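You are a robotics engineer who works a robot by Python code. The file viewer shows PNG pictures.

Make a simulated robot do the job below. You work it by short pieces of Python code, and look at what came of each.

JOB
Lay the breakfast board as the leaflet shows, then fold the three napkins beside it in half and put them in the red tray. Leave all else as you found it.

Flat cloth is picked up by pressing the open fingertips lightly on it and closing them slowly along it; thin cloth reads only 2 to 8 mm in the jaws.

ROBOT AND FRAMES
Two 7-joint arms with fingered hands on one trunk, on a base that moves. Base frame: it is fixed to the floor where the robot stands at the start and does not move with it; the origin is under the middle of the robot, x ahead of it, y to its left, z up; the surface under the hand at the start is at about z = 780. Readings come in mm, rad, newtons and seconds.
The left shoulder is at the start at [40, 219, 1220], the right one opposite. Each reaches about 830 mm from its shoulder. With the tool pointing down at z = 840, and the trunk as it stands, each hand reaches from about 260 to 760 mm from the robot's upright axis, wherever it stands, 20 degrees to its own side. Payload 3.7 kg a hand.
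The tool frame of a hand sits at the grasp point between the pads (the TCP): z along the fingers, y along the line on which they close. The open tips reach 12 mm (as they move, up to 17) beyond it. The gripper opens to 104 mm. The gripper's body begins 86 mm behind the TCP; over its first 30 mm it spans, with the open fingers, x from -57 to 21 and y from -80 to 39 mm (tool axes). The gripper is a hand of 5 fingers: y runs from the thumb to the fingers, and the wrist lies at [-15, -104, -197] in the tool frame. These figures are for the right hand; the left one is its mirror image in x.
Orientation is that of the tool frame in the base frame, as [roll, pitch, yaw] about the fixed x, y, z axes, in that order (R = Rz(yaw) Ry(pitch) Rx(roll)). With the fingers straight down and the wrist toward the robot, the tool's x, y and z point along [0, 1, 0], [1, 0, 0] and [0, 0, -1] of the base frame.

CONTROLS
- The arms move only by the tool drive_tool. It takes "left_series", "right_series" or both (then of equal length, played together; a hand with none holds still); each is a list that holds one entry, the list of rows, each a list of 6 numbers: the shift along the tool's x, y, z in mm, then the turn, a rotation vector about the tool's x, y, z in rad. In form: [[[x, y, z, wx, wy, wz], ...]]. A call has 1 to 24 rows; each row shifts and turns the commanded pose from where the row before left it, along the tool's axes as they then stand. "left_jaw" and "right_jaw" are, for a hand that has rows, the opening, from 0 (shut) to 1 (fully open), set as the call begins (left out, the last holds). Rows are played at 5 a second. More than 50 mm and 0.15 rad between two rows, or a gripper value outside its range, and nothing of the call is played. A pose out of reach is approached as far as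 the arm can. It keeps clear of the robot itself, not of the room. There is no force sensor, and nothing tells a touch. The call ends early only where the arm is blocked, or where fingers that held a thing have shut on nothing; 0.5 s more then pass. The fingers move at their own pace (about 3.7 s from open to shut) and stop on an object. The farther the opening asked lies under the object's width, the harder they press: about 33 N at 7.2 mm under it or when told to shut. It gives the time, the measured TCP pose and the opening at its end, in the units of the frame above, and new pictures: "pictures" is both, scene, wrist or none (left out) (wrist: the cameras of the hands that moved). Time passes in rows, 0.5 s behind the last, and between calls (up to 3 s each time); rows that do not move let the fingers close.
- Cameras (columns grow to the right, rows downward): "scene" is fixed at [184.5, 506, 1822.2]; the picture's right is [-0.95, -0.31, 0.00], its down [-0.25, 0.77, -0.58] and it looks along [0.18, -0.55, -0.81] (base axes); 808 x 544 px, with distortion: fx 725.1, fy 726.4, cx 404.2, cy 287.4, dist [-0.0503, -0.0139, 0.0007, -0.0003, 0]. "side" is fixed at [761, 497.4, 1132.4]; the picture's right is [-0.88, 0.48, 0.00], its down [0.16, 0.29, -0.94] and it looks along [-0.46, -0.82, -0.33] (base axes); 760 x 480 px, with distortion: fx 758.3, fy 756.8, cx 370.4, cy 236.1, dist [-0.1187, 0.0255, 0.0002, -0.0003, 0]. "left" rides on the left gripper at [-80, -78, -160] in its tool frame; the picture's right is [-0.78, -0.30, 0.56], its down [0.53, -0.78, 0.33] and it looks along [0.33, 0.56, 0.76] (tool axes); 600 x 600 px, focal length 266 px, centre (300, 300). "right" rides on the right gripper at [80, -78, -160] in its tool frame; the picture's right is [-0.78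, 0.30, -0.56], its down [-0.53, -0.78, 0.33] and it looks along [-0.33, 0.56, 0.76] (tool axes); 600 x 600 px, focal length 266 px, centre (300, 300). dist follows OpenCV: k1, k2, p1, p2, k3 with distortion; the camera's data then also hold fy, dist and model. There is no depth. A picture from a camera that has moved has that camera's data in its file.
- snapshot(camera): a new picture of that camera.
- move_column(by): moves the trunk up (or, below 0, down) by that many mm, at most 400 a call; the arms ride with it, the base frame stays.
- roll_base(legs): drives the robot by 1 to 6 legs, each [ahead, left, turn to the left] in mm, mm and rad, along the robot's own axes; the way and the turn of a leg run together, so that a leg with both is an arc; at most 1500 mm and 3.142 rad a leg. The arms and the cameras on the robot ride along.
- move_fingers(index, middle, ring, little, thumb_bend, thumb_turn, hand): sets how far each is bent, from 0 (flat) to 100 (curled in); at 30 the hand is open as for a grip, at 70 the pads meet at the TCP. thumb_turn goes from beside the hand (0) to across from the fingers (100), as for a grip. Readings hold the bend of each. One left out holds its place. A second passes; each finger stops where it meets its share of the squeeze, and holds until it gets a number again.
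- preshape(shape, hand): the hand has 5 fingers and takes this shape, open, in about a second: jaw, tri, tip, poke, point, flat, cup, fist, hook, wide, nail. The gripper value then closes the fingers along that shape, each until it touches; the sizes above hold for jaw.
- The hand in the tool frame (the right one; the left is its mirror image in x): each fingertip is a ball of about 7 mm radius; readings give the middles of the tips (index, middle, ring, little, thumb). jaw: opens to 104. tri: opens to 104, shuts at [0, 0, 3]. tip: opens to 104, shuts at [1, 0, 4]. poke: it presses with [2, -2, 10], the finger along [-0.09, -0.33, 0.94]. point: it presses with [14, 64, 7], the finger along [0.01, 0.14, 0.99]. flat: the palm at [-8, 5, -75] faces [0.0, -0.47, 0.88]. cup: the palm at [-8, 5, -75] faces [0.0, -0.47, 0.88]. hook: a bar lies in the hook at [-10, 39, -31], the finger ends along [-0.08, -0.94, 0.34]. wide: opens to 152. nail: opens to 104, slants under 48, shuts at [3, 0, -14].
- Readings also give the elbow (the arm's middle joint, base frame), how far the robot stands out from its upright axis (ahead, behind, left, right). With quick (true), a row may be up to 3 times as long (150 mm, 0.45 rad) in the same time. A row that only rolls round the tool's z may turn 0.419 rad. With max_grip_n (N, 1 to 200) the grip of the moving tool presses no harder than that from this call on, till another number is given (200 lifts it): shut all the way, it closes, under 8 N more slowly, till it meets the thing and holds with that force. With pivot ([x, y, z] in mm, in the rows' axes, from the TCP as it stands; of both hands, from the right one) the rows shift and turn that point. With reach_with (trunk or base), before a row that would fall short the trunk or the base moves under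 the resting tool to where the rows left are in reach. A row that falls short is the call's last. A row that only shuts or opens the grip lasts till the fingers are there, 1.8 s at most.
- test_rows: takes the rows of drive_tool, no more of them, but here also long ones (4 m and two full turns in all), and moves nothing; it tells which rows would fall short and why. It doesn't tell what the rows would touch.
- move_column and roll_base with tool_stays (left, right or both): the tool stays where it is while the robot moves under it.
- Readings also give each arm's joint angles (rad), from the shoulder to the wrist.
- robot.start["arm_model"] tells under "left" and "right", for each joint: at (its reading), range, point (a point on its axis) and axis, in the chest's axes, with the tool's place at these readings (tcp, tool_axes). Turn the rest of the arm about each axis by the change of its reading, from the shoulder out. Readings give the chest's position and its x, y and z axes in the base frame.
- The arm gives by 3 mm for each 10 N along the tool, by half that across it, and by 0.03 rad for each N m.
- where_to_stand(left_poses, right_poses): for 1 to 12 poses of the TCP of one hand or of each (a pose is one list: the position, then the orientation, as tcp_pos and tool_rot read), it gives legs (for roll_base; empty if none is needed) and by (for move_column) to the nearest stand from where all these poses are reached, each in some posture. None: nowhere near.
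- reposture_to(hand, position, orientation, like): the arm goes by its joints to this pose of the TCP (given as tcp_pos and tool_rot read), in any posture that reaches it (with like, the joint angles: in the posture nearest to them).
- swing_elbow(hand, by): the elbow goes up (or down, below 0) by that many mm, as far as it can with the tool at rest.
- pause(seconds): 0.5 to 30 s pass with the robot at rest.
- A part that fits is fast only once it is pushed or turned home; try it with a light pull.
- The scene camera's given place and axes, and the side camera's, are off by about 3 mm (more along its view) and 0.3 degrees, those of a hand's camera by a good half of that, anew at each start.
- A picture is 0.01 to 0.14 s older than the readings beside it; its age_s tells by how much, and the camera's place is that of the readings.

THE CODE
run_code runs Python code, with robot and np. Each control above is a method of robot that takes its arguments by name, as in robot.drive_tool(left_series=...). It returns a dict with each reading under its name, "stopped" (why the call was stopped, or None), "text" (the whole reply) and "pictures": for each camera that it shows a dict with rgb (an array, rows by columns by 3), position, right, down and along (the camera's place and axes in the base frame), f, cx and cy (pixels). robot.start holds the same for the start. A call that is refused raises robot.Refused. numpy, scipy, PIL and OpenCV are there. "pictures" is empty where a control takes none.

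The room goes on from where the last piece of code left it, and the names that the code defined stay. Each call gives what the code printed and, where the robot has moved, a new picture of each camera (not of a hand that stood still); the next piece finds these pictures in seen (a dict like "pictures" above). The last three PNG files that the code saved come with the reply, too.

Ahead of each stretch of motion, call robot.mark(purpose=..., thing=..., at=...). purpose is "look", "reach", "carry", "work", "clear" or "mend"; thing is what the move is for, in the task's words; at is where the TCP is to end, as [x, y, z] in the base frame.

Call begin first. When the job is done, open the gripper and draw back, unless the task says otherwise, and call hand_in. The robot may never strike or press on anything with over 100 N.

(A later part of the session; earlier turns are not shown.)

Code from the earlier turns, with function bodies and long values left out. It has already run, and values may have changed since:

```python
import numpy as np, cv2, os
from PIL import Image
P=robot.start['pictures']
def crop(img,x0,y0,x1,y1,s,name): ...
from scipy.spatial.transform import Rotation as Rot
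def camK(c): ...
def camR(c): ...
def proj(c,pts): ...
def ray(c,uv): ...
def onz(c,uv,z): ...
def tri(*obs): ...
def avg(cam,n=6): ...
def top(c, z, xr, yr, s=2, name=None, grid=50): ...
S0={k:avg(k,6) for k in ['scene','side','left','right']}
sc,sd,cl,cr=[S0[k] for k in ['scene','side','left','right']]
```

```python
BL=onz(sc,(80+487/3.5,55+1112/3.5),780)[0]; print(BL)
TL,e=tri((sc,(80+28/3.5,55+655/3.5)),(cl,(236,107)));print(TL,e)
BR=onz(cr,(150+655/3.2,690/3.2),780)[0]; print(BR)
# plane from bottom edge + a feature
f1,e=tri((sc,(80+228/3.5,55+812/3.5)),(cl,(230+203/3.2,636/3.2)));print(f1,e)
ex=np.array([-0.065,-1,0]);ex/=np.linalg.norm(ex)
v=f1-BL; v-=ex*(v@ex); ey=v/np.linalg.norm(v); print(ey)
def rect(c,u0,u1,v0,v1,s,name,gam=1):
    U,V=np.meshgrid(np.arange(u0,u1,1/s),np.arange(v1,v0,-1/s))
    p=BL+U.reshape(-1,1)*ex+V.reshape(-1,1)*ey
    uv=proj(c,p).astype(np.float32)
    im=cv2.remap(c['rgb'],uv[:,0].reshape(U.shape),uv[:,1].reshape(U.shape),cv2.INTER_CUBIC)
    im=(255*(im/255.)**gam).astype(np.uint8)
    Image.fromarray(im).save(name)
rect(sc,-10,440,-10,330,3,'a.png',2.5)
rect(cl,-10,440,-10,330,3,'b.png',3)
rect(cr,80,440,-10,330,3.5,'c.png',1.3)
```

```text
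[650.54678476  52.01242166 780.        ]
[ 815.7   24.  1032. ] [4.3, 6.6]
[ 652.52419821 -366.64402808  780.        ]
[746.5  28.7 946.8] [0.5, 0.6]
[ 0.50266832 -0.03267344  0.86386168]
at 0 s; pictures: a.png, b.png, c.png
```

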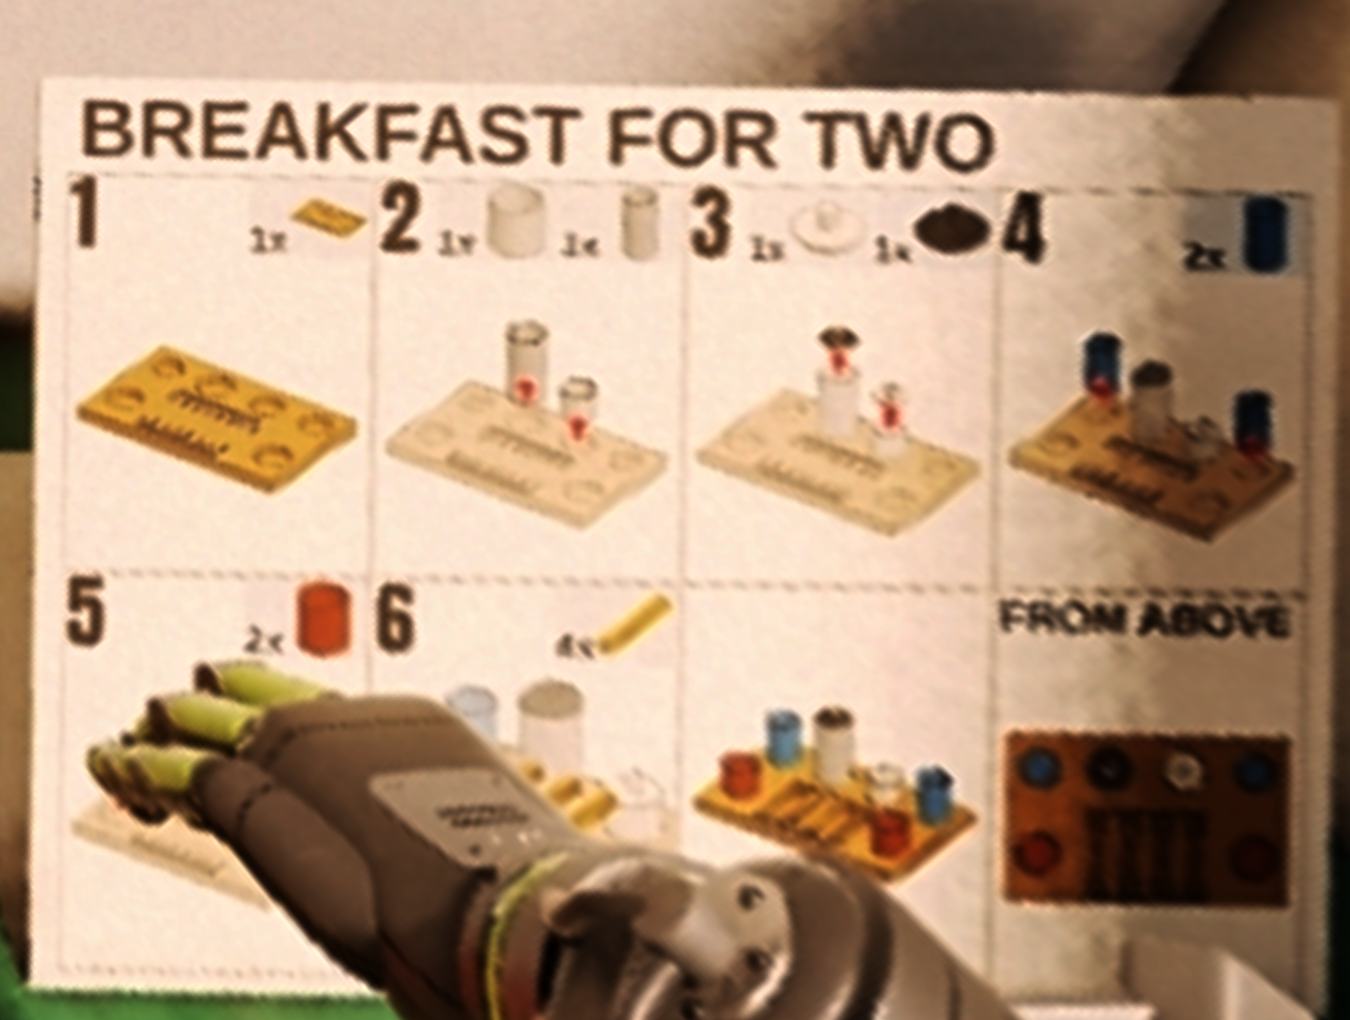

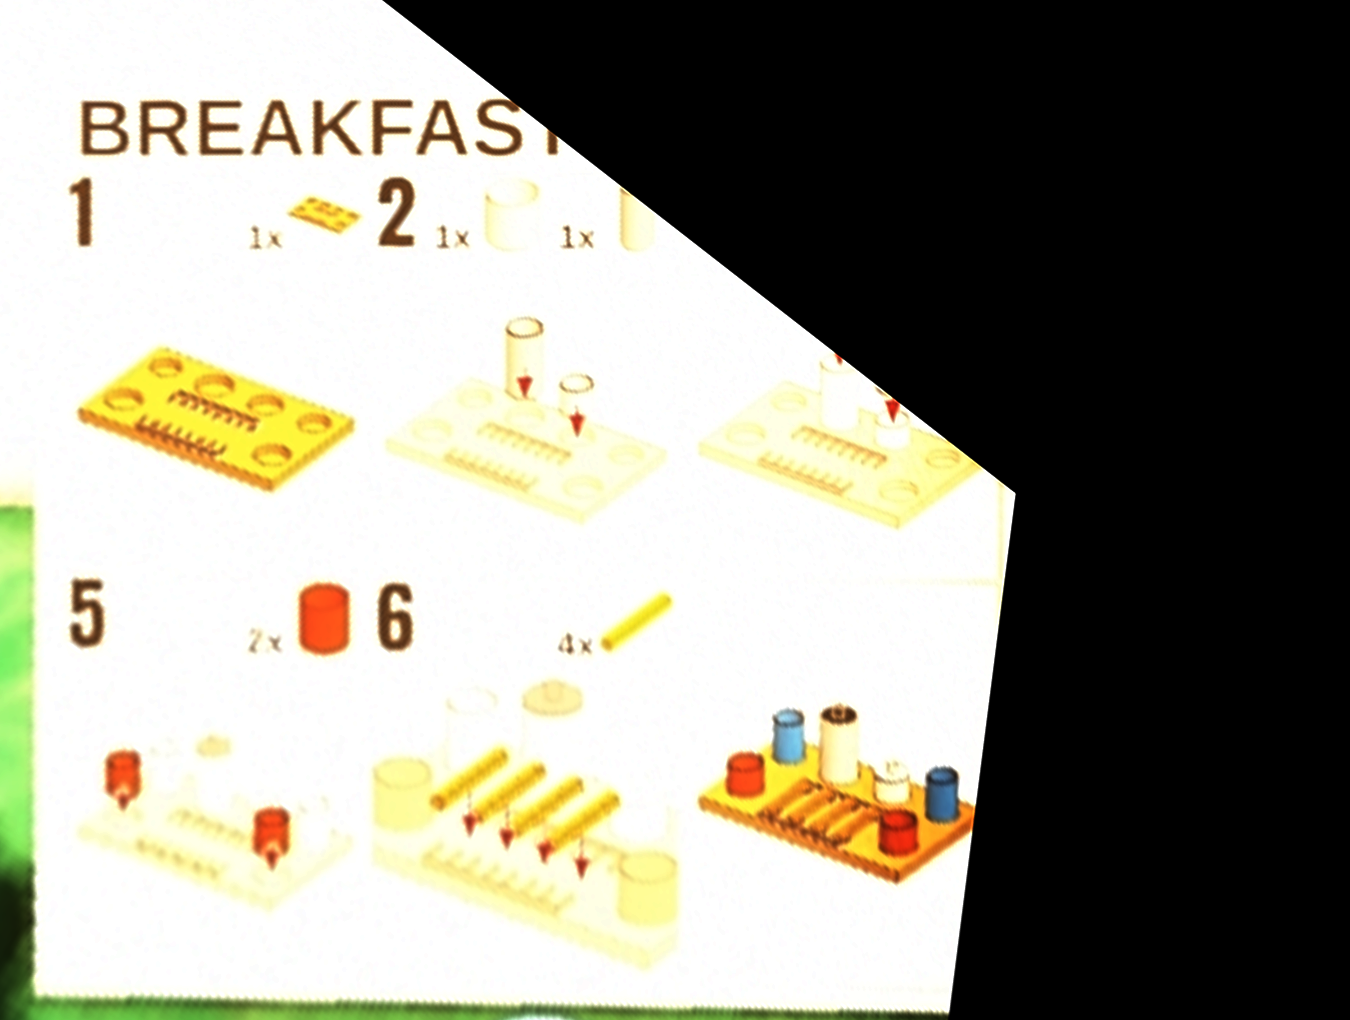

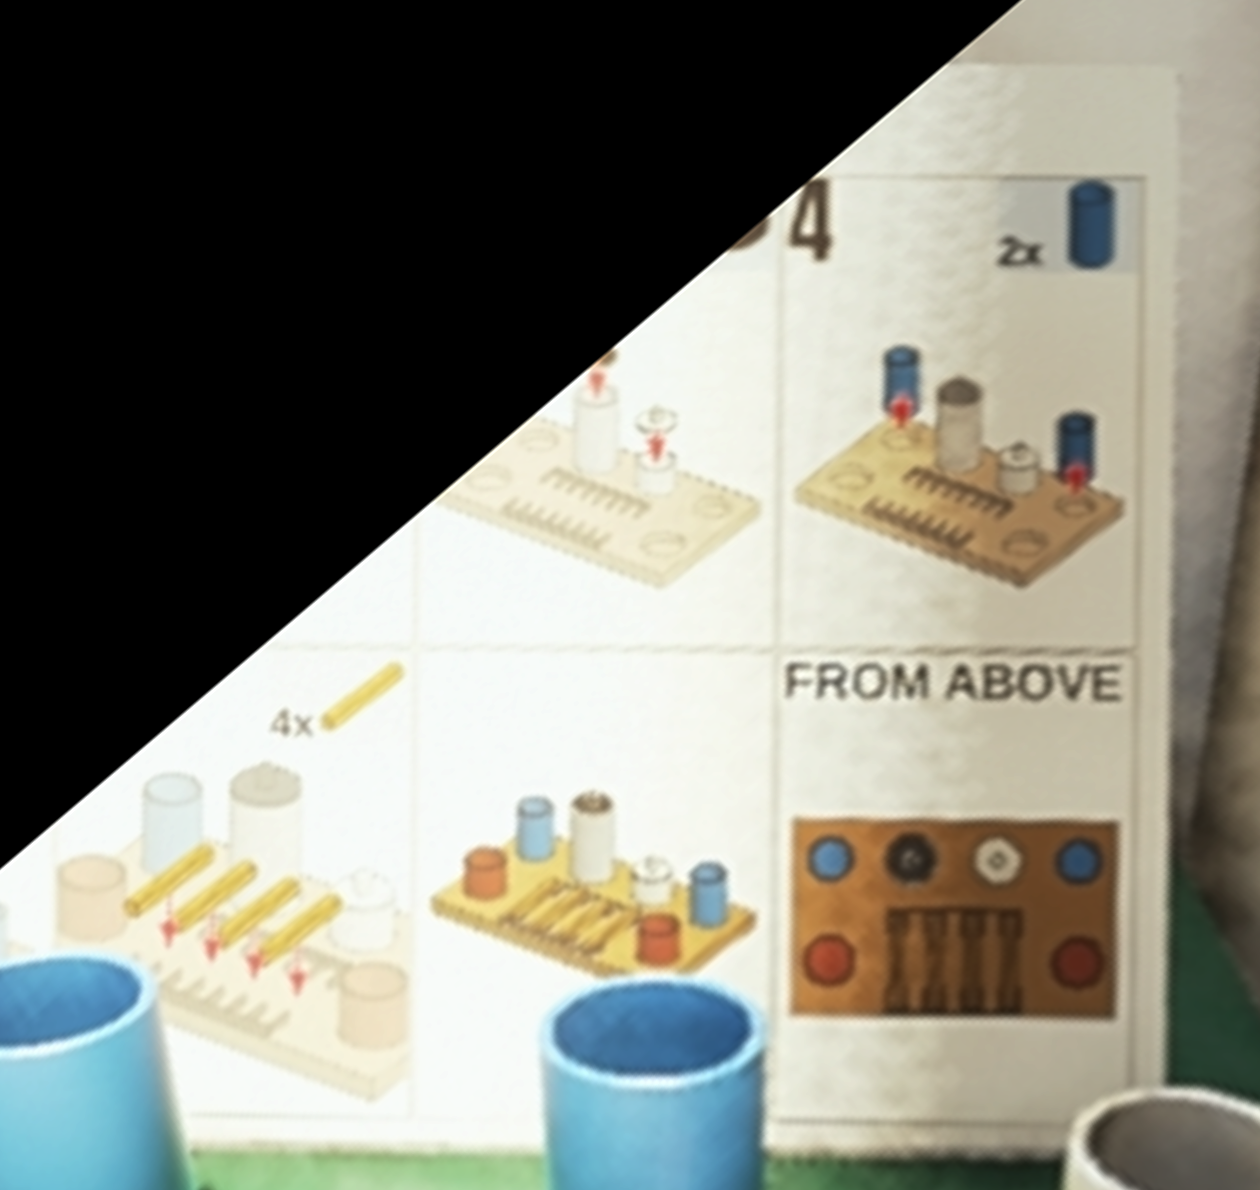

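```python
from scipy.optimize import least_squares
from scipy.ndimage import map_coordinates, gaussian_filter
def circ(x,y,z,r,n=72,a0=0,a1=360):
    a=np.radians(np.linspace(a0,a1,n,endpoint=(a1-a0)<360)); return np.c_[x+r*np.cos(a),y+r*np.sin(a),np.full(n,z)]
def show(c,curves,box,s,name,gam=1,pts=None):
    x0,y0,x1,y1=box
    im=cv2.resize(c['rgb'][y0:y1,x0:x1],None,fx=s,fy=s,interpolation=cv2.INTER_CUBIC)
    im=(255*(im/255.)**gam).astype(np.uint8)
    for cu in curves:
        uv=(proj(c,cu)-[x0,y0]+.5)*s-.5
        for p in uv:
            if abs(p).max()<5000: cv2.circle(im,(int(round(p[0])),int(round(p[1]))),1,(255,0,255),-1)
    if pts is not None:
        for p in (np.array(pts)-[x0,y0]+.5)*s-.5: cv2.circle(im,(int(round(p[0])),int(round(p[1]))),1,(0,255,255),-1)
    if name: Image.fromarray(im).save(name)
    return im
print('seats scene',onz(sc,[(320+u/4-.4,170+v/4-.4) for u,v in [(230,639),(320,455),(398,296),(649,374),(415,929)]],798).round(1))
print('seats side',onz(sd,[(u/2-.25,180+v/2-.25) for u,v in [(760,286),(679,214),(617,158),(793,130),(1071,321),(855,375)]],798).round(1))
h=lambda u,v:(u/2-.25,180+v/2-.25)
L=lambda u,v:(100+u/2.6-.3,260+v/2.6-.3)
Rr=lambda u,v:(150+u/3.2-.35,v/3.2-.35)
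C=lambda u,v:(320+u/4-.4,170+v/4-.4)
print('sugar',tri((sc,C(175,99)),(sd,h(384,117)),(cr,Rr(650,724))))
print('glassR',tri((sd,h(434,129)),(cr,Rr(477,456))))
print('glassL',tri((sd,h(485,230)),(cr,Rr(174,121)),(cl,(230+845/3.2,878/3.2))))
print('cupA',tri((sd,h(633,378)),(cl,L(800,238))))
print('cupB',tri((sd,h(978,408)),(cl,L(750,574))))
print('darklid knob',tri((sd,h(1177,412)),(sc,C(266,1125))))
print('pot base?',onz(sd,[h(1395,590)],780), onz(sd,[h(1438,303)],885))
print('white lid',tri((sc,(263,485)),(cl,L(541,507))))
```

```text
seats scene [[ 427.9  -96.6  798. ]
 [ 421.8 -198.2  798. ]
 [ 415.9 -293.8  798. ]
 [ 296.3 -285.8  798. ]
 [ 315.1    7.3  798. ]]
seats side [[ 422.   -96.5  798. ]
 [ 416.5 -197.3  798. ]
 [ 410.9 -292.4  798. ]
 [ 291.7 -283.2  798. ]
 [ 311.1    9.5  798. ]
 [ 429.5    2.3  798. ]]
sugar (array([ 540.3, -338.6,  835.4]), [2.4, 2.3, 2.0])
glassR (array([ 547.7, -214.1,  866.5]), [0.4, 0.3])
glassL (array([565.9, -85.2, 867.9]), [4.4, 7.2, 7.9])
cupA (array([546.6,  17.6, 836.5]), [2.6, 1.8])
cupB (array([441.5, 100.6, 834.6]), [3.2, 2.8])
darklid knob (array([341.5, 108.6, 809.1]), [2.5, 1.4])
pot base? [[325.09985686 215.41989391 780.        ]] [[300.57390877 194.26865393 885.        ]]
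white lid (array([498.2, 207.6, 795.3]), [0.5, 0.6])
at 0 s; pictures: none, as the robot has not moved
```

```python
from scipy.optimize import minimize
def samp(img,uv):
    return np.stack([map_coordinates(img[...,k],[uv[:,1],uv[:,0]],order=1,mode='nearest') for k in range(3)],1)
def edgefit(c,x,y,z,r,a0=0,a1=360,win=2.0,sign=0,n=60,search=0,sig=0.6):
    img=np.stack([gaussian_filter(c['rgb'][...,k].astype(float),sig) for k in range(3)],2)
    def geo(p):
        uv=proj(c,circ(p[0],p[1],z,p[2],n,a0,a1)); uv2=proj(c,circ(p[0],p[1],z,p[2],n,a0+.5,a1+.5))
        t=uv2-uv; t/=np.linalg.norm(t,axis=1,keepdims=True); nn=np.c_[t[:,1],-t[:,0]]
        cc=proj(c,[p[0],p[1],z])[0]; nn*=np.sign(((uv-cc)*nn).sum(1))[:,None]; return uv,nn
    def g(uv,nn):
        d=samp(img,uv+.6*nn)-samp(img,uv-.6*nn)
        return np.linalg.norm(d,axis=1) if sign==0 else np.maximum(sign*d.sum(1),0)
    p=np.array([x,y,r],float)
    if search:
        best=-1
        for dx in np.arange(-search,search+.1,1):
            for dy in np.arange(-search,search+.1,1):
                q=np.array([x+dx,y+dy,r]); s=np.sqrt(g(*geo(q))).sum()
                if s>best: best=s;p=q
    p=minimize(lambda q:-np.sqrt(g(*geo(q))+1).sum(),p,method='Nelder-Mead',options=dict(initial_simplex=np.r_[[p],p+np.eye(3)*.7],xatol=.02,fatol=.01)).x
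    uv,nn=geo(p); ts=np.arange(-win,win+.01,.1)
    G=np.array([g(uv+t*nn,nn) for t in ts]); i=G.argmax(0); ok=(i>0)&(i<len(ts)-1)&(G.max(0)>4)
    return p.round(1),(uv+ts[i][:,None]*nn)[ok]
CAM={'scene':sc,'side':sd,'left':cl,'right':cr}
obs=[]
def add(cam,name,x,y,z,r,**k):
    p,pts=edgefit(CAM[cam],x,y,z,r,win=1.2,**k); obs.append((cam,name,pts,(p[0],p[1],z,p[2]))); print(cam,name,p,len(pts))
for nm,x,y,r in [('cacao',427.9,-96.6,31.5),('azucar',421.8,-198.2,28.5),('aguaR',415.9,-293.8,26.5),('tazaR',296.3,-285.8,30.5),('tazaL',315.1,7.3,30.5)]: add('scene',nm,x,y,798,r,search=1)
for nm,x,y,r in [('cacao',422,-96.5,31.5),('azucar',416.5,-197.3,28.5),('aguaR',410.9,-292.4,26.5),('tazaR',291.7,-283.2,30.5),('tazaL',311.1,9.5,30.5),('aguaL',429.5,2.3,26.5)]: add('side',nm,x,y,798,r,search=2)
for nm,x,y,r in [('cacao',434,-85,31.5),('azucar',427.5,-187,28.5),('aguaR',422,-283,26.5),('tazaR',301,-277,30.5)]: add('right',nm,x,y,798,r,search=2)
add('left','aguaL',433,-3,798,26.5,search=2)
for cam,nm,uv,z,r in [('scene','sugar',C(175,99),835,23),('side','sugar',h(384,117),835,23),('right','sugar',Rr(650,724),835,23),
   ('side','glassR',h(434,129),867,21),('right','glassR',Rr(477,456),867,21),
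   ('side','glassL',h(485,230),867,21),('right','glassL',Rr(174,121),867,21),('left','glassL',(230+845/3.2,878/3.2),867,21),
   ('side','cupA',h(633,378),836,25),('left','cupA',L(800,238),836,25),('side','cupB',h(978,408),836,25),('left','cupB',L(750,574),836,25)]:
    q=onz(CAM[cam],[uv],z)[0]; add(cam,nm,q[0],q[1],z,r,search=2,sign=1)
for cam,box,s,nm in [('scene',(240,170,560,450),4,'a.png'),('side',(150,210,600,420),3,'b.png'),('right',(50,0,400,420),2.6,'c.png')]:
    show(CAM[cam],[],box,s,nm,pts=np.vstack([o[2] for o in obs if o[0]==cam]))
```

```text
scene cacao [427.9 -96.8  31.5] 60
scene azucar [ 421.7 -197.9   28.4] 60
scene aguaR [ 415.7 -294.    26.4] 60
scene tazaR [ 296.6 -286.5   30.6] 60
scene tazaL [315.2   6.8  30.5] 60
side cacao [423.6 -95.1  31.4] 52
side azucar [ 417.  -196.4   28.2] 60
side aguaR [ 410.7 -292.8   26.3] 60
side tazaR [ 291.2 -284.9   30.2] 60
side tazaL [310.6   8.8  30.5] 60
side aguaL [429.7   1.   26.3] 58
right cacao [433.5 -84.4  32. ] 60
right azucar [ 427.5 -186.5   28.9] 60
right aguaR [ 421.9 -283.1   26.6] 60
right tazaR [ 301.7 -276.6   30.7] 60
left aguaL [432.9  -3.4  26.6] 60
scene sugar [ 540.3 -344.    23.1] 60
side sugar [ 542.9 -332.    22.6] 47
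right sugar [ 542.5 -335.1   23. ] 60
side glassR [ 548.6 -212.4   20.9] 60
right glassR [ 550.4 -214.3   21.5] 60
side glassL [569.7 -77.5  21.2] 60
right glassL [571.5 -78.   21.6] 60
left glassL [567.8 -90.3  21.4] 60
side cupA [544.8  17.4  26.1] 60
left cupA [550.9  17.9  26.1] 60
side cupB [439.6 101.7  26.1] 60
left cupB [445.7 101.6  26. ] 55
at 0 s; pictures: a.png, b.png, c.png
```

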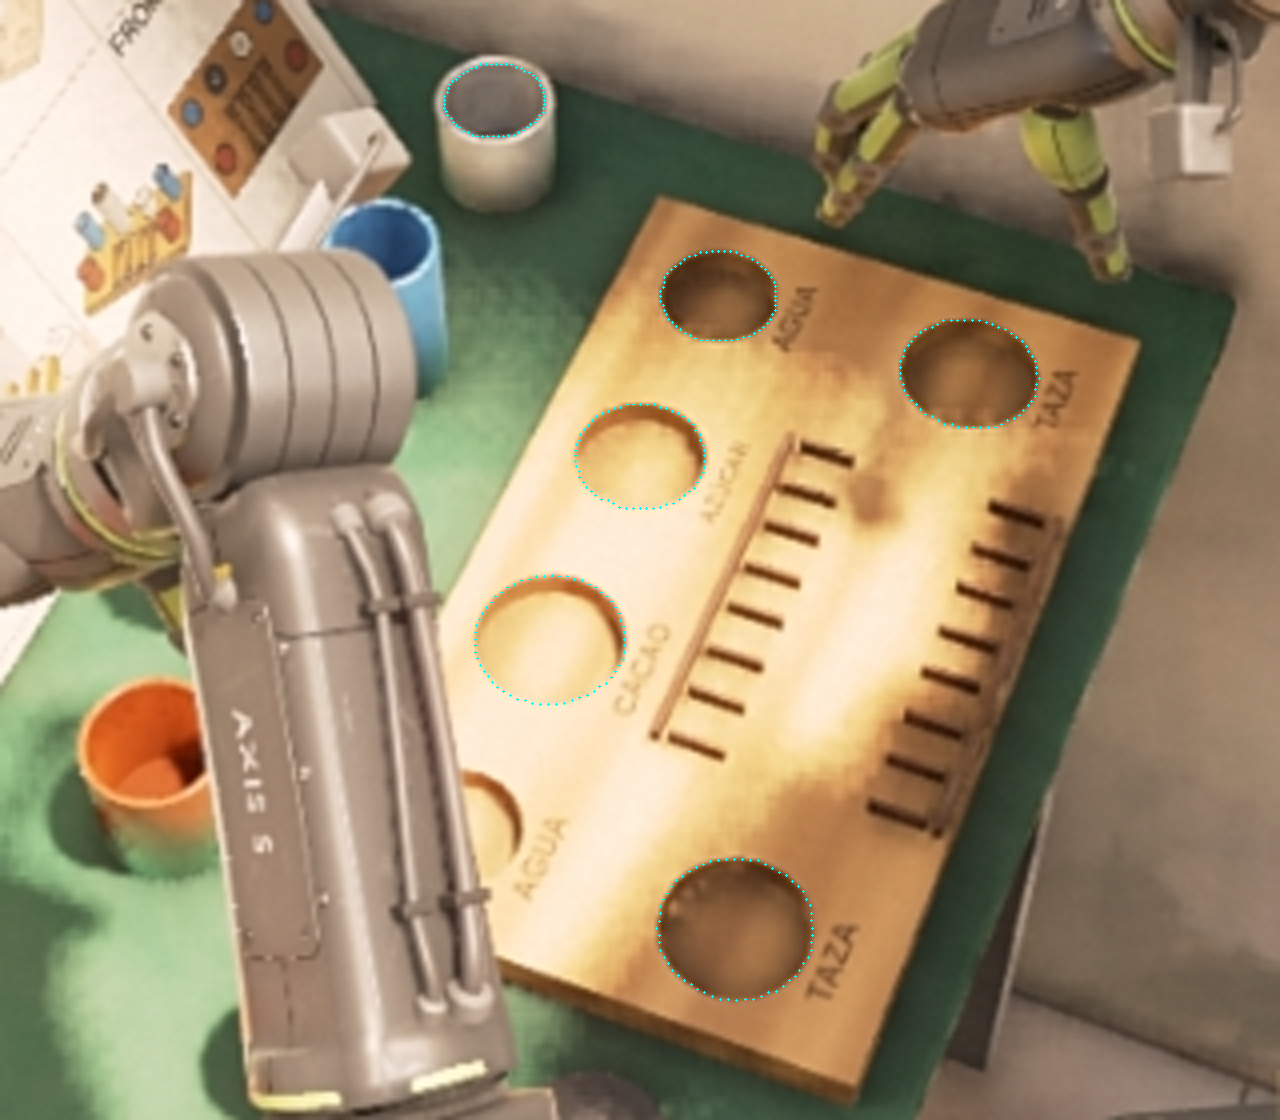

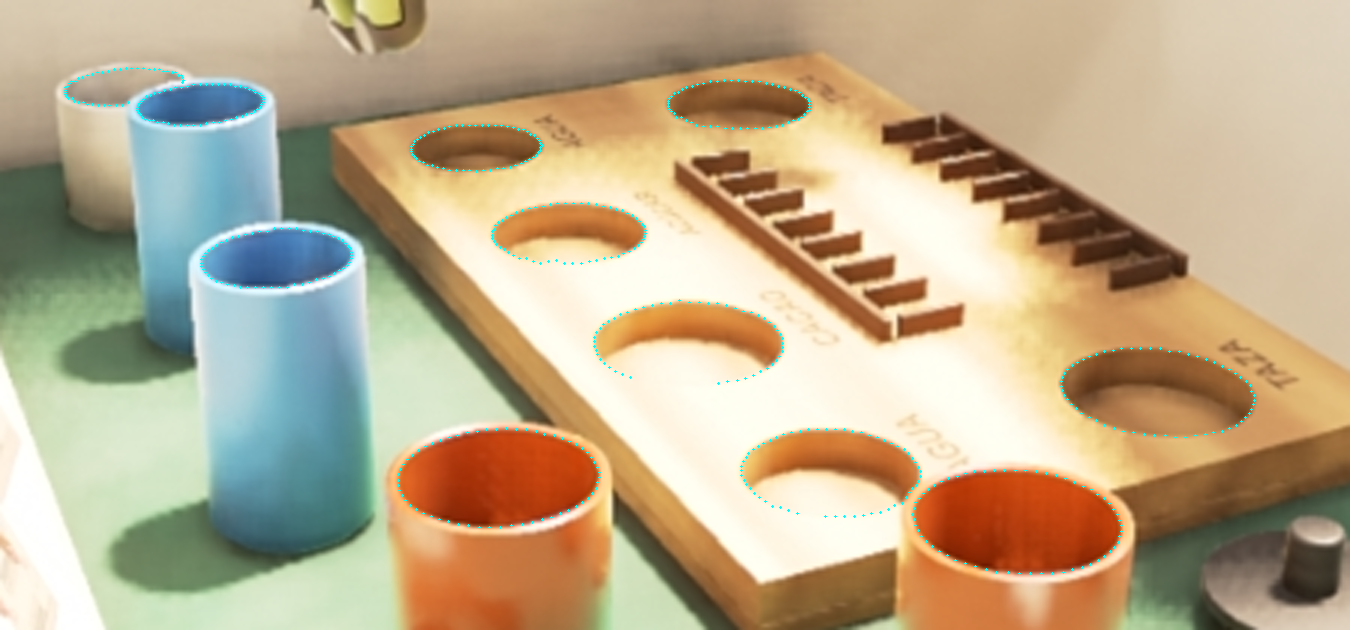

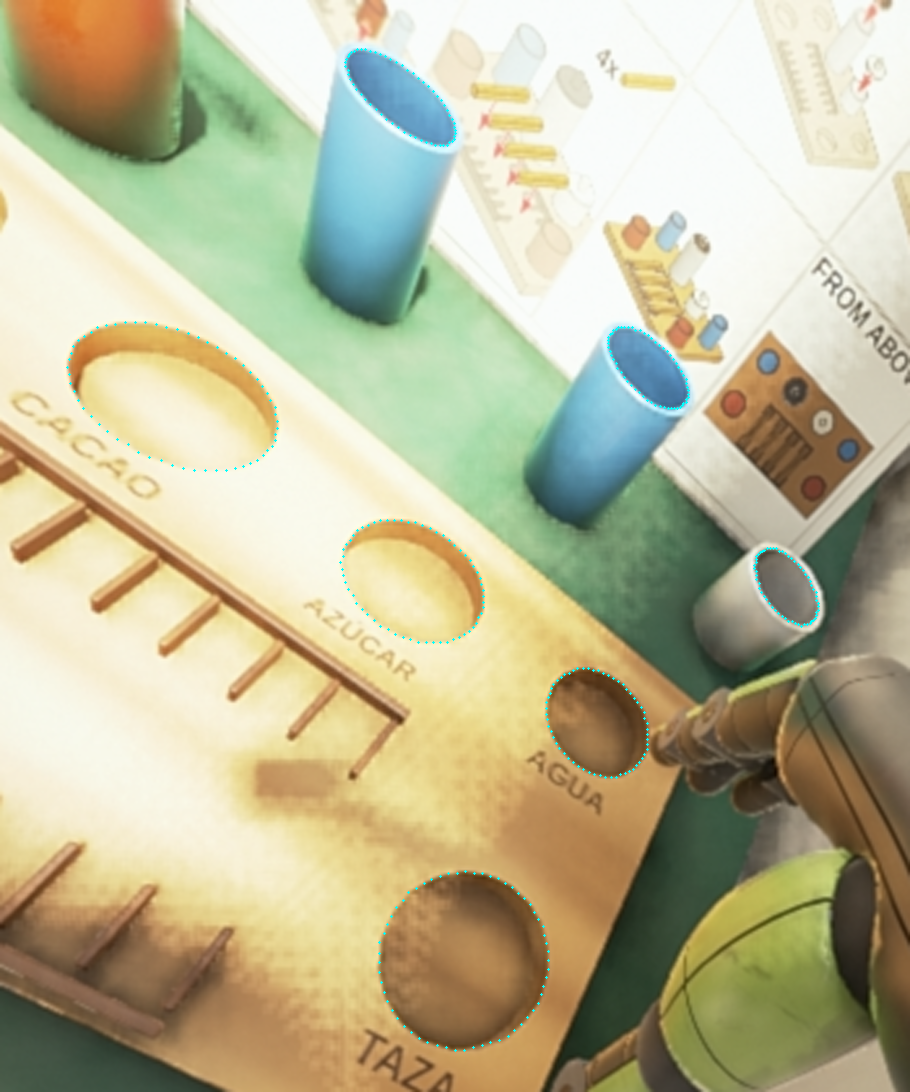

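```python
def adj(c,d):
    c2=dict(c); R=camR(c)@Rot.from_rotvec(d[3:6]).as_matrix().T
    c2['position']=c['position']+d[:3]; c2['right'],c2['down'],c2['along']=R; return c2
def cres(c,pts,x,y,z,r):
    q=onz(c,pts,z); a=np.arctan2(q[:,1]-y,q[:,0]-x)
    f=lambda a:proj(c,np.c_[x+r*np.cos(a),y+r*np.sin(a),np.full(len(a),z)])
    u=f(a); t=f(a+.01)-u; t/=np.linalg.norm(t,axis=1,keepdims=True)
    return (pts-u)[:,0]*t[:,1]-(pts-u)[:,1]*t[:,0]
names=sorted({o[1] for o in obs}); cams=['scene','side','left','right']
zk={n:('board' if n[:4] in('caca','azuc','agua','taza') else n.rstrip('ABLR')) for n in names}; zs=sorted(set(zk.values()))
x0=[]
for n in names:
    a=np.mean([o[3] for o in obs if o[1]==n],0); x0+=[a[0],a[1],a[3]]
x0+=[np.mean([o[3][2] for o in obs if zk[o[1]]==z]) for z in zs]; x0=np.r_[x0,np.zeros(24)]
sig={'scene':[3,3,4,.005,.005,.005],'side':[3,4,3,.005,.005,.005],'left':[3,3,3,.005,.005,.005],'right':[3,3,3,.005,.005,.005]}
ptobs=[[('scene',(263,485)),('left',L(541,507))],[('side',h(1177,412)),('scene',C(266,1125))],[('left',(429,413)),('side',h(805,449))],
 [('scene',(80+228/3.5-.35,55+812/3.5-.35)),('left',(230+203/3.2-.35,636/3.2-.35))],[('scene',(80+487/3.5-.35,55+1112/3.5-.35)),('left',L(684,132))]]
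x0=np.r_[x0,np.ravel([tri(*[(CAM[c],u) for c,u in o])[0] for o in ptobs])]
nN=3*len(names); nZ=len(zs)
def F(x):
    cs={c:adj(CAM[c],x[nN+nZ+6*i:nN+nZ+6*i+6]) for i,c in enumerate(cams)}; r=[]
    for cam,n,pts,_ in obs:
        i=names.index(n); r.append(cres(cs[cam],pts,x[3*i],x[3*i+1],x[nN+zs.index(zk[n])],x[3*i+2])/0.8)
    for i,c in enumerate(cams): r.append(x[nN+nZ+6*i:nN+nZ+6*i+6]/sig[c])
    for j,o in enumerate(ptobs):
        for c,u in o: r.append((proj(cs[c],x[nN+nZ+24+3*j:nN+nZ+27+3*j])[0]-u)/0.8)
    return np.concatenate(r)
so=least_squares(F,x0,x_scale='jac',loss='soft_l1'); x=so.x
OB={n:(x[3*i],x[3*i+1],x[nN+zs.index(zk[n])],x[3*i+2]) for i,n in enumerate(names)}
for n in names: print(n,np.round(OB[n],1))
DC={c:x[nN+nZ+6*i:nN+nZ+6*i+6] for i,c in enumerate(cams)}
for c in cams: print(c,DC[c][:3].round(1),np.degrees(DC[c][3:]).round(2))
print(x[nN+nZ+24:].reshape(-1,3).round(1), np.std(so.fun)*.8)
sc2,sd2,cl2,cr2=[adj(CAM[c],DC[c]) for c in cams]
print('table z',tri((sc2,C(534,1105)),(sd2,h(1238,369))))
crop(sd['rgb'],520,290,760,480,5,'a.png')
def cyl(x,y,z0,z1,r): return [circ(x,y,z0,r),circ(x,y,z1,r)]
cu=[]
for n,r in [('sugar',26),('glassL',24),('glassR',24),('cupA',28.5),('cupB',28.5)]: cu+=cyl(OB[n][0],OB[n][1],780,OB[n][2],r)
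show(sd2,cu,(150,210,600,480),3,'b.png')
```

```text
aguaL [433.6   4.3 800.6  26.4]
aguaR [ 415.5 -286.6  800.6   26.2]
azucar [ 421.3 -191.4  800.6   28.2]
cacao [427.6 -91.1 800.6  31.3]
cupA [550.   25.3 841.2  25.7]
cupB [446.2 107.7 841.2  25.7]
glassL [569.5 -83.3 864.4  21.6]
glassR [ 548.4 -219.4  864.4   21.3]
sugar [ 541.9 -341.6  831.    23.1]
tazaL [315.1  11.6 800.6  30.4]
tazaR [ 297.1 -279.4  800.6   30.3]
scene [ 0.2 -0.4 -1.9] [0.13 0.03 0.12]
side [ 1.2 -0.4  0.6] [0.07 0.05 0.07]
left [0.2 5.4 0.4] [ 0.4  -0.07  0.14]
right [-1.6 -2.5  0. ] [-0.14  0.38 -0.38]
[[496.9 212.7 801.2]
 [342.5 110.1 809.1]
 [484.   45.2 799.8]
 [742.8  35.6 951.4]
 [648.7  57.2 783. ]] 0.2786611614849342
table z (array([251.9,  60.4, 780.8]), [0.7, 1.1])
at 0 s; pictures: a.png, b.png
```

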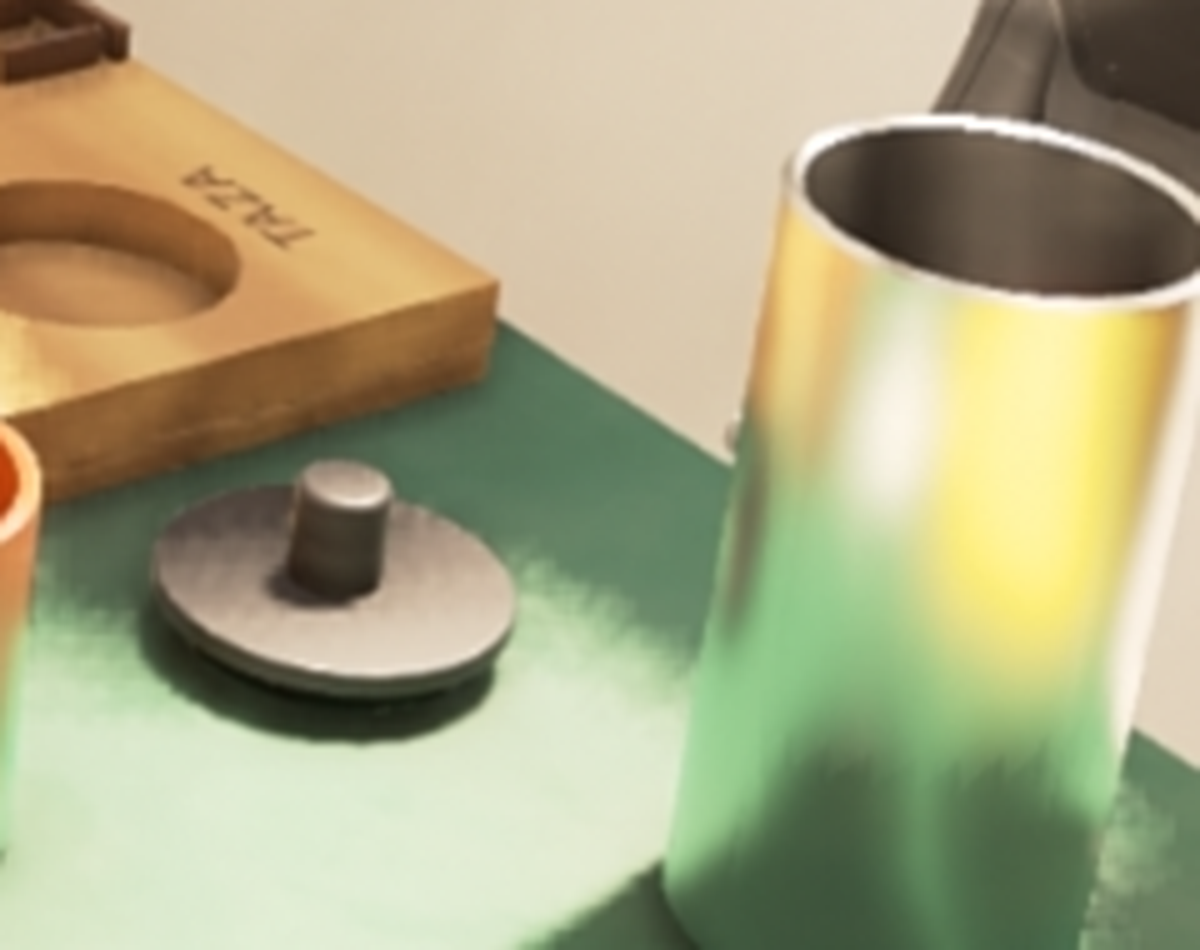

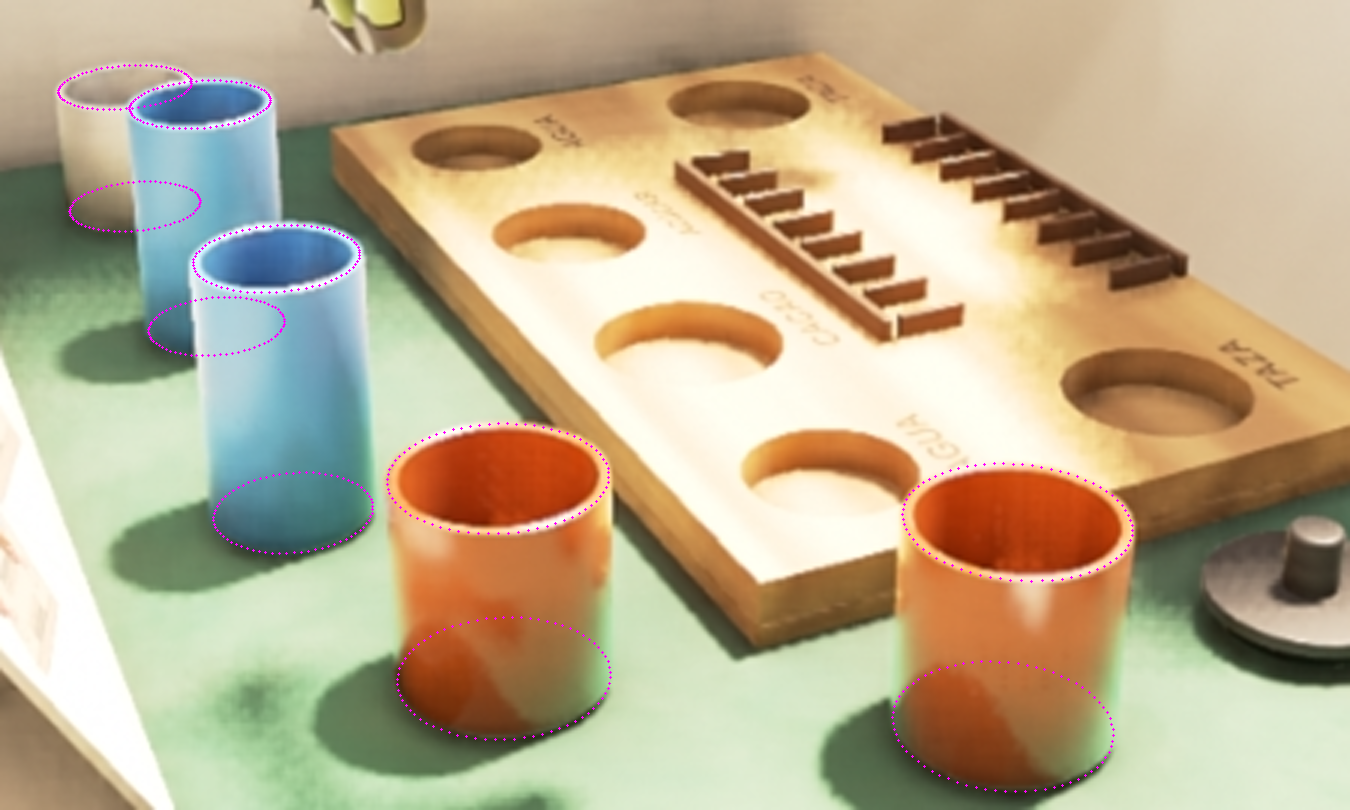

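```python
from scipy.spatial.transform import Slerp
from scipy.interpolate import CubicSpline, PchipInterpolator
for z in (880,890,900):
    q=onz(sd2,[h(1438,303)],z)[0]
    p,pts=edgefit(sd2,q[0],q[1],z,27.5,sign=1,search=2); print(z,p)
print('base left edge',onz(sd2,[(520+664/5,290+885/5)],781), 'left cam top of base',onz(cl2,[L(680,857)],781))
R0=np.array([[0,1,0],[1,0,0],[0,0,-1.]]).T
def RD(yaw=0,pitch=0,roll=0):
    # yaw about base z (deg); pitch>0: fingers lean toward tool +y; roll>0: fingers lean toward tool +x
    return Rot.from_euler('z',yaw,degrees=True).as_matrix()@R0@Rot.from_euler('x',-pitch,degrees=True).as_matrix()@Rot.from_euler('y',roll,degrees=True).as_matrix()
ST=dict(robot.start)
def meas(hd): return np.array(ST[hd+'_tcp_pos'],float),Rot.from_euler('xyz',ST[hd+'_tool_rot']).as_matrix()
CMD={hd:meas(hd) for hd in('left','right')}
def dense(p0,R0_,wps,blend=25):
    P=[np.array(p0,float)]+[np.array(w[0],float) for w in wps]; Rs=[R0_]
    for w in wps: Rs.append(Rs[-1] if len(w)<2 or w[1] is None else w[1])
    d=[max(np.linalg.norm(P[i+1]-P[i]),Rot.from_matrix(Rs[i].T@Rs[i+1]).magnitude()*330,1e-3) for i in range(len(P)-1)]
    s=np.r_[0,np.cumsum(d)]; ss=np.linspace(0,s[-1],600)
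    pp=np.stack([np.interp(ss,s,[p[k] for p in P]) for k in range(3)],1)
    for i in range(1,len(P)-1):
        b=min(blend,d[i-1]*.5,d[i]*.5); m=abs(ss-s[i])<b
        A=P[i]+(P[i-1]-P[i])*b/d[i-1]; B=P[i]+(P[i+1]-P[i])*b/d[i]; t=((ss[m]-s[i]+b)/(2*b))[:,None]
        pp[m]=(1-t)**2*A+2*t*(1-t)*P[i]+t*t*B
    return ss,pp,Slerp(s,Rot.from_matrix(np.array(Rs)))
def prof(n):
    v=np.ones(n); k=min(2,n//2)
    for i in range(k): v[i]=v[n-1-i]=min(v[i],(i+1)/(k+1.))
    return np.cumsum(v)/v.sum()
def nrows(L_,step):
    n=1
    while np.diff(np.r_[0,prof(n)]).max()*L_>step: n+=1
    return n
def mkrows(hd,wps,step=45,n=None,blend=25,start=None):
    p,R=start or CMD[hd]; ss,pp,sl=dense(p,R,wps,blend)
    n=n or nrows(ss[-1],step); rows=[]
    for u in np.minimum(prof(n)*ss[-1],ss[-1]):
        q=np.array([np.interp(u,ss,pp[:,k]) for k in range(3)]); Q=sl(min(u,sl.times[-1])).as_matrix()
        rows.append(list(map(float,np.r_[R.T@(q-p),Rot.from_matrix(R.T@Q).as_rotvec()]))); p,R=q,Q
    return rows,(p,R)
def upd(r):
    for k,v in r.items():
        if k!='pictures': ST[k]=v
def rep(hd):
    p,R=meas(hd); print(hd,'t',ST['time'],'pos',p,'err',(p-CMD[hd][0]).round(1),np.round(Rot.from_matrix(R@CMD[hd][1].T).as_rotvec(),3),'w',ST[hd+'_width'],'q',ST[hd+'_joint angles'],'stop',ST['stopped'])
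def go(left=None,right=None,lj=None,rj=None,step=45,n=None,blend=25,tail=0,**kw):
    W={k:v for k,v in(('left',left),('right',right)) if v is not None}
    n=n or max(len(mkrows(k,v,step,None,blend)[0]) for k,v in W.items())
    RW={k:mkrows(k,v,step,n,blend) for k,v in W.items()}
    rows={k:RW[k][0]+[[0.]*6]*tail for k in RW}; N=n+tail
    for i in range(0,N,24):
        a={k+'_series':[rows[k][i:i+24]] for k in RW}
        if lj is not None: a['left_jaw']=lj
        if rj is not None: a['right_jaw']=rj
        r=robot.drive_tool(**a,**kw); upd(r)
        if r['stopped']: print(r['text']); break
    for k in RW:
        CMD[k]=RW[k][1]; rep(k)
    return r
def test(hd,wps,start=None):
    p,R=start or CMD[hd]; rows=[]
    for w in wps:
        q=np.array(w[0],float); Q=w[1]; rows.append(list(map(float,np.r_[R.T@(q-p),Rot.from_matrix(R.T@Q).as_rotvec()]))); p,R=q,Q
    r=robot.test_rows(**{hd+'_series':[rows]}); print(r['text']); return r
def grip(hd,jaw,n=1,**kw):
    r=robot.drive_tool(**{hd+'_series':[[[0.]*6]*n],hd+'_jaw':jaw},**kw); upd(r); rep(hd); return r
test('left',[((320,205,930),RD(0)),((320,205,865),RD(0)),((427,-91,920),RD(0)),((427,-91,875),RD(0))])
test('right',[((542,-342,880),RD(0)),((542,-342,815),RD(0)),((421,-191,870),RD(0))])
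test('left',[((790,215,900),RD(0)),((790,215,800),RD(0))])
```

```text
880 [290.7 187.3  28.9]
890 [309.3 199.5  27.7]
900 [328.  211.8  26.6]
base left edge [[348.4450706  190.82356046 781.        ]] left cam top of base [[356.03154008 207.09521003 781.        ]]
left hand would fall short: row 1, 2 (row 1: joint 4 at its end (1 is at the shoulder); short by 46.0 mm and 0.0 rad; another posture of the arm reaches the last pose; with reach_with the robot looks for a place from which the rows are in reach)
left fingertips at the last pose, as now bent (base frame): [[484.0, -96.0, 873.0], [485.0, -79.0, 872.0], [486.0, -62.0, 876.0], [483.0, -47.0, 895.0], [367.0, -90.0, 874.0]]
every row is in reach
right fingertips at the last pose, as now bent (base frame): [[478.0, -185.0, 868.0], [479.0, -202.0, 867.0], [479.0, -219.0, 871.0], [477.0, -234.0, 890.0], [361.0, -191.0, 869.0]]
left hand would fall short: row 1, 2 (row 1: the arm is stretched; short by 53.0 mm and 0.0 rad; no clear posture reaches the last pose from here; it does with the base 100.0 mm ahead and 0.0 to the left and the trunk moved by -150.0; with reach_with the robot looks for a place from which the rows are in reach)
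left fingertips at the last pose, as now bent (base frame): [[847.0, 210.0, 798.0], [848.0, 227.0, 797.0], [849.0, 244.0, 801.0], [846.0, 259.0, 820.0], [730.0, 216.0, 799.0]]
at 0 s; pictures: scene, side
```

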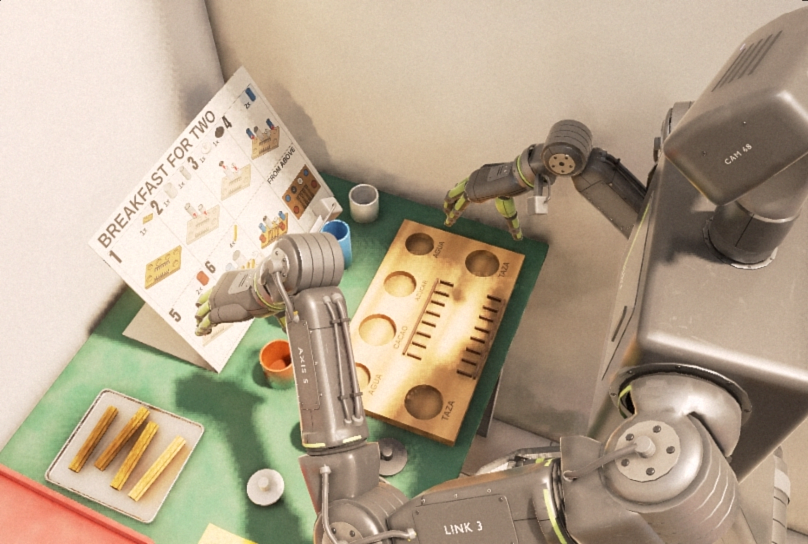

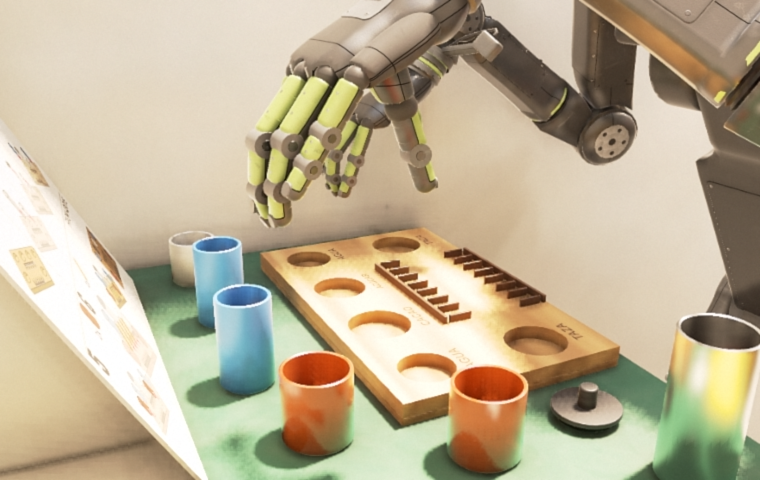

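```python
print('wall foot scene',onz(sc2,[C(695,993),C(955,1085)],0))
print('wall foot right',onz(cr2,[(138,475),(45,595)],0))
print('table edge',onz(sc2,[C(915,297),C(10,10),C(560,1225)],781))
for yw in(-30,-45,-60):
    test('left',[((327,211,945),RD(yw)),((327,211,877),RD(yw)),((327,211,925),RD(yw)),((427,-91,925),RD(yw)),((427,-91,885),RD(yw))])
crop(cr['rgb'],0,380,320,600,3.5,'a.png')
crop(sc['rgb'],440,330,808,544,3,'b.png')
```

```text
wall foot scene [[ 220.69855097 -388.39342366    0.        ]
 [  37.41392406 -376.7511011     0.        ]]
wall foot right [[ 120.77865529 -381.39491187    0.        ]
 [-141.28056894 -327.45084557    0.        ]]
table edge [[ 193.53393868 -375.50833934  781.        ]
 [ 658.42246458 -415.96879119  781.        ]
 [ 229.99511562  102.32731279  781.        ]]
left hand would fall short: row 1 (row 1: joint 4 at its end (1 is at the shoulder); short by 6.0 mm and 0.017 rad; another posture of the arm reaches the last pose; with reach_with the robot looks for a place from which the rows are in reach)
left fingertips at the last pose, as now bent (base frame): [[473.0, -124.0, 883.0], [483.0, -110.0, 882.0], [492.0, -96.0, 886.0], [497.0, -82.0, 905.0], [375.0, -61.0, 884.0]]
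every row is in reach
left fingertips at the last pose, as now bent (base frame): [[463.0, -136.0, 883.0], [475.0, -124.0, 882.0], [488.0, -113.0, 886.0], [497.0, -100.0, 905.0], [384.0, -49.0, 884.0]]
every row is in reach
left fingertips at the last pose, as now bent (base frame): [[450.0, -143.0, 883.0], [465.0, -136.0, 882.0], [480.0, -128.0, 886.0], [492.0, -118.0, 905.0], [396.0, -39.0, 884.0]]
at 0 s; pictures: scene, side, a.png, b.png
```

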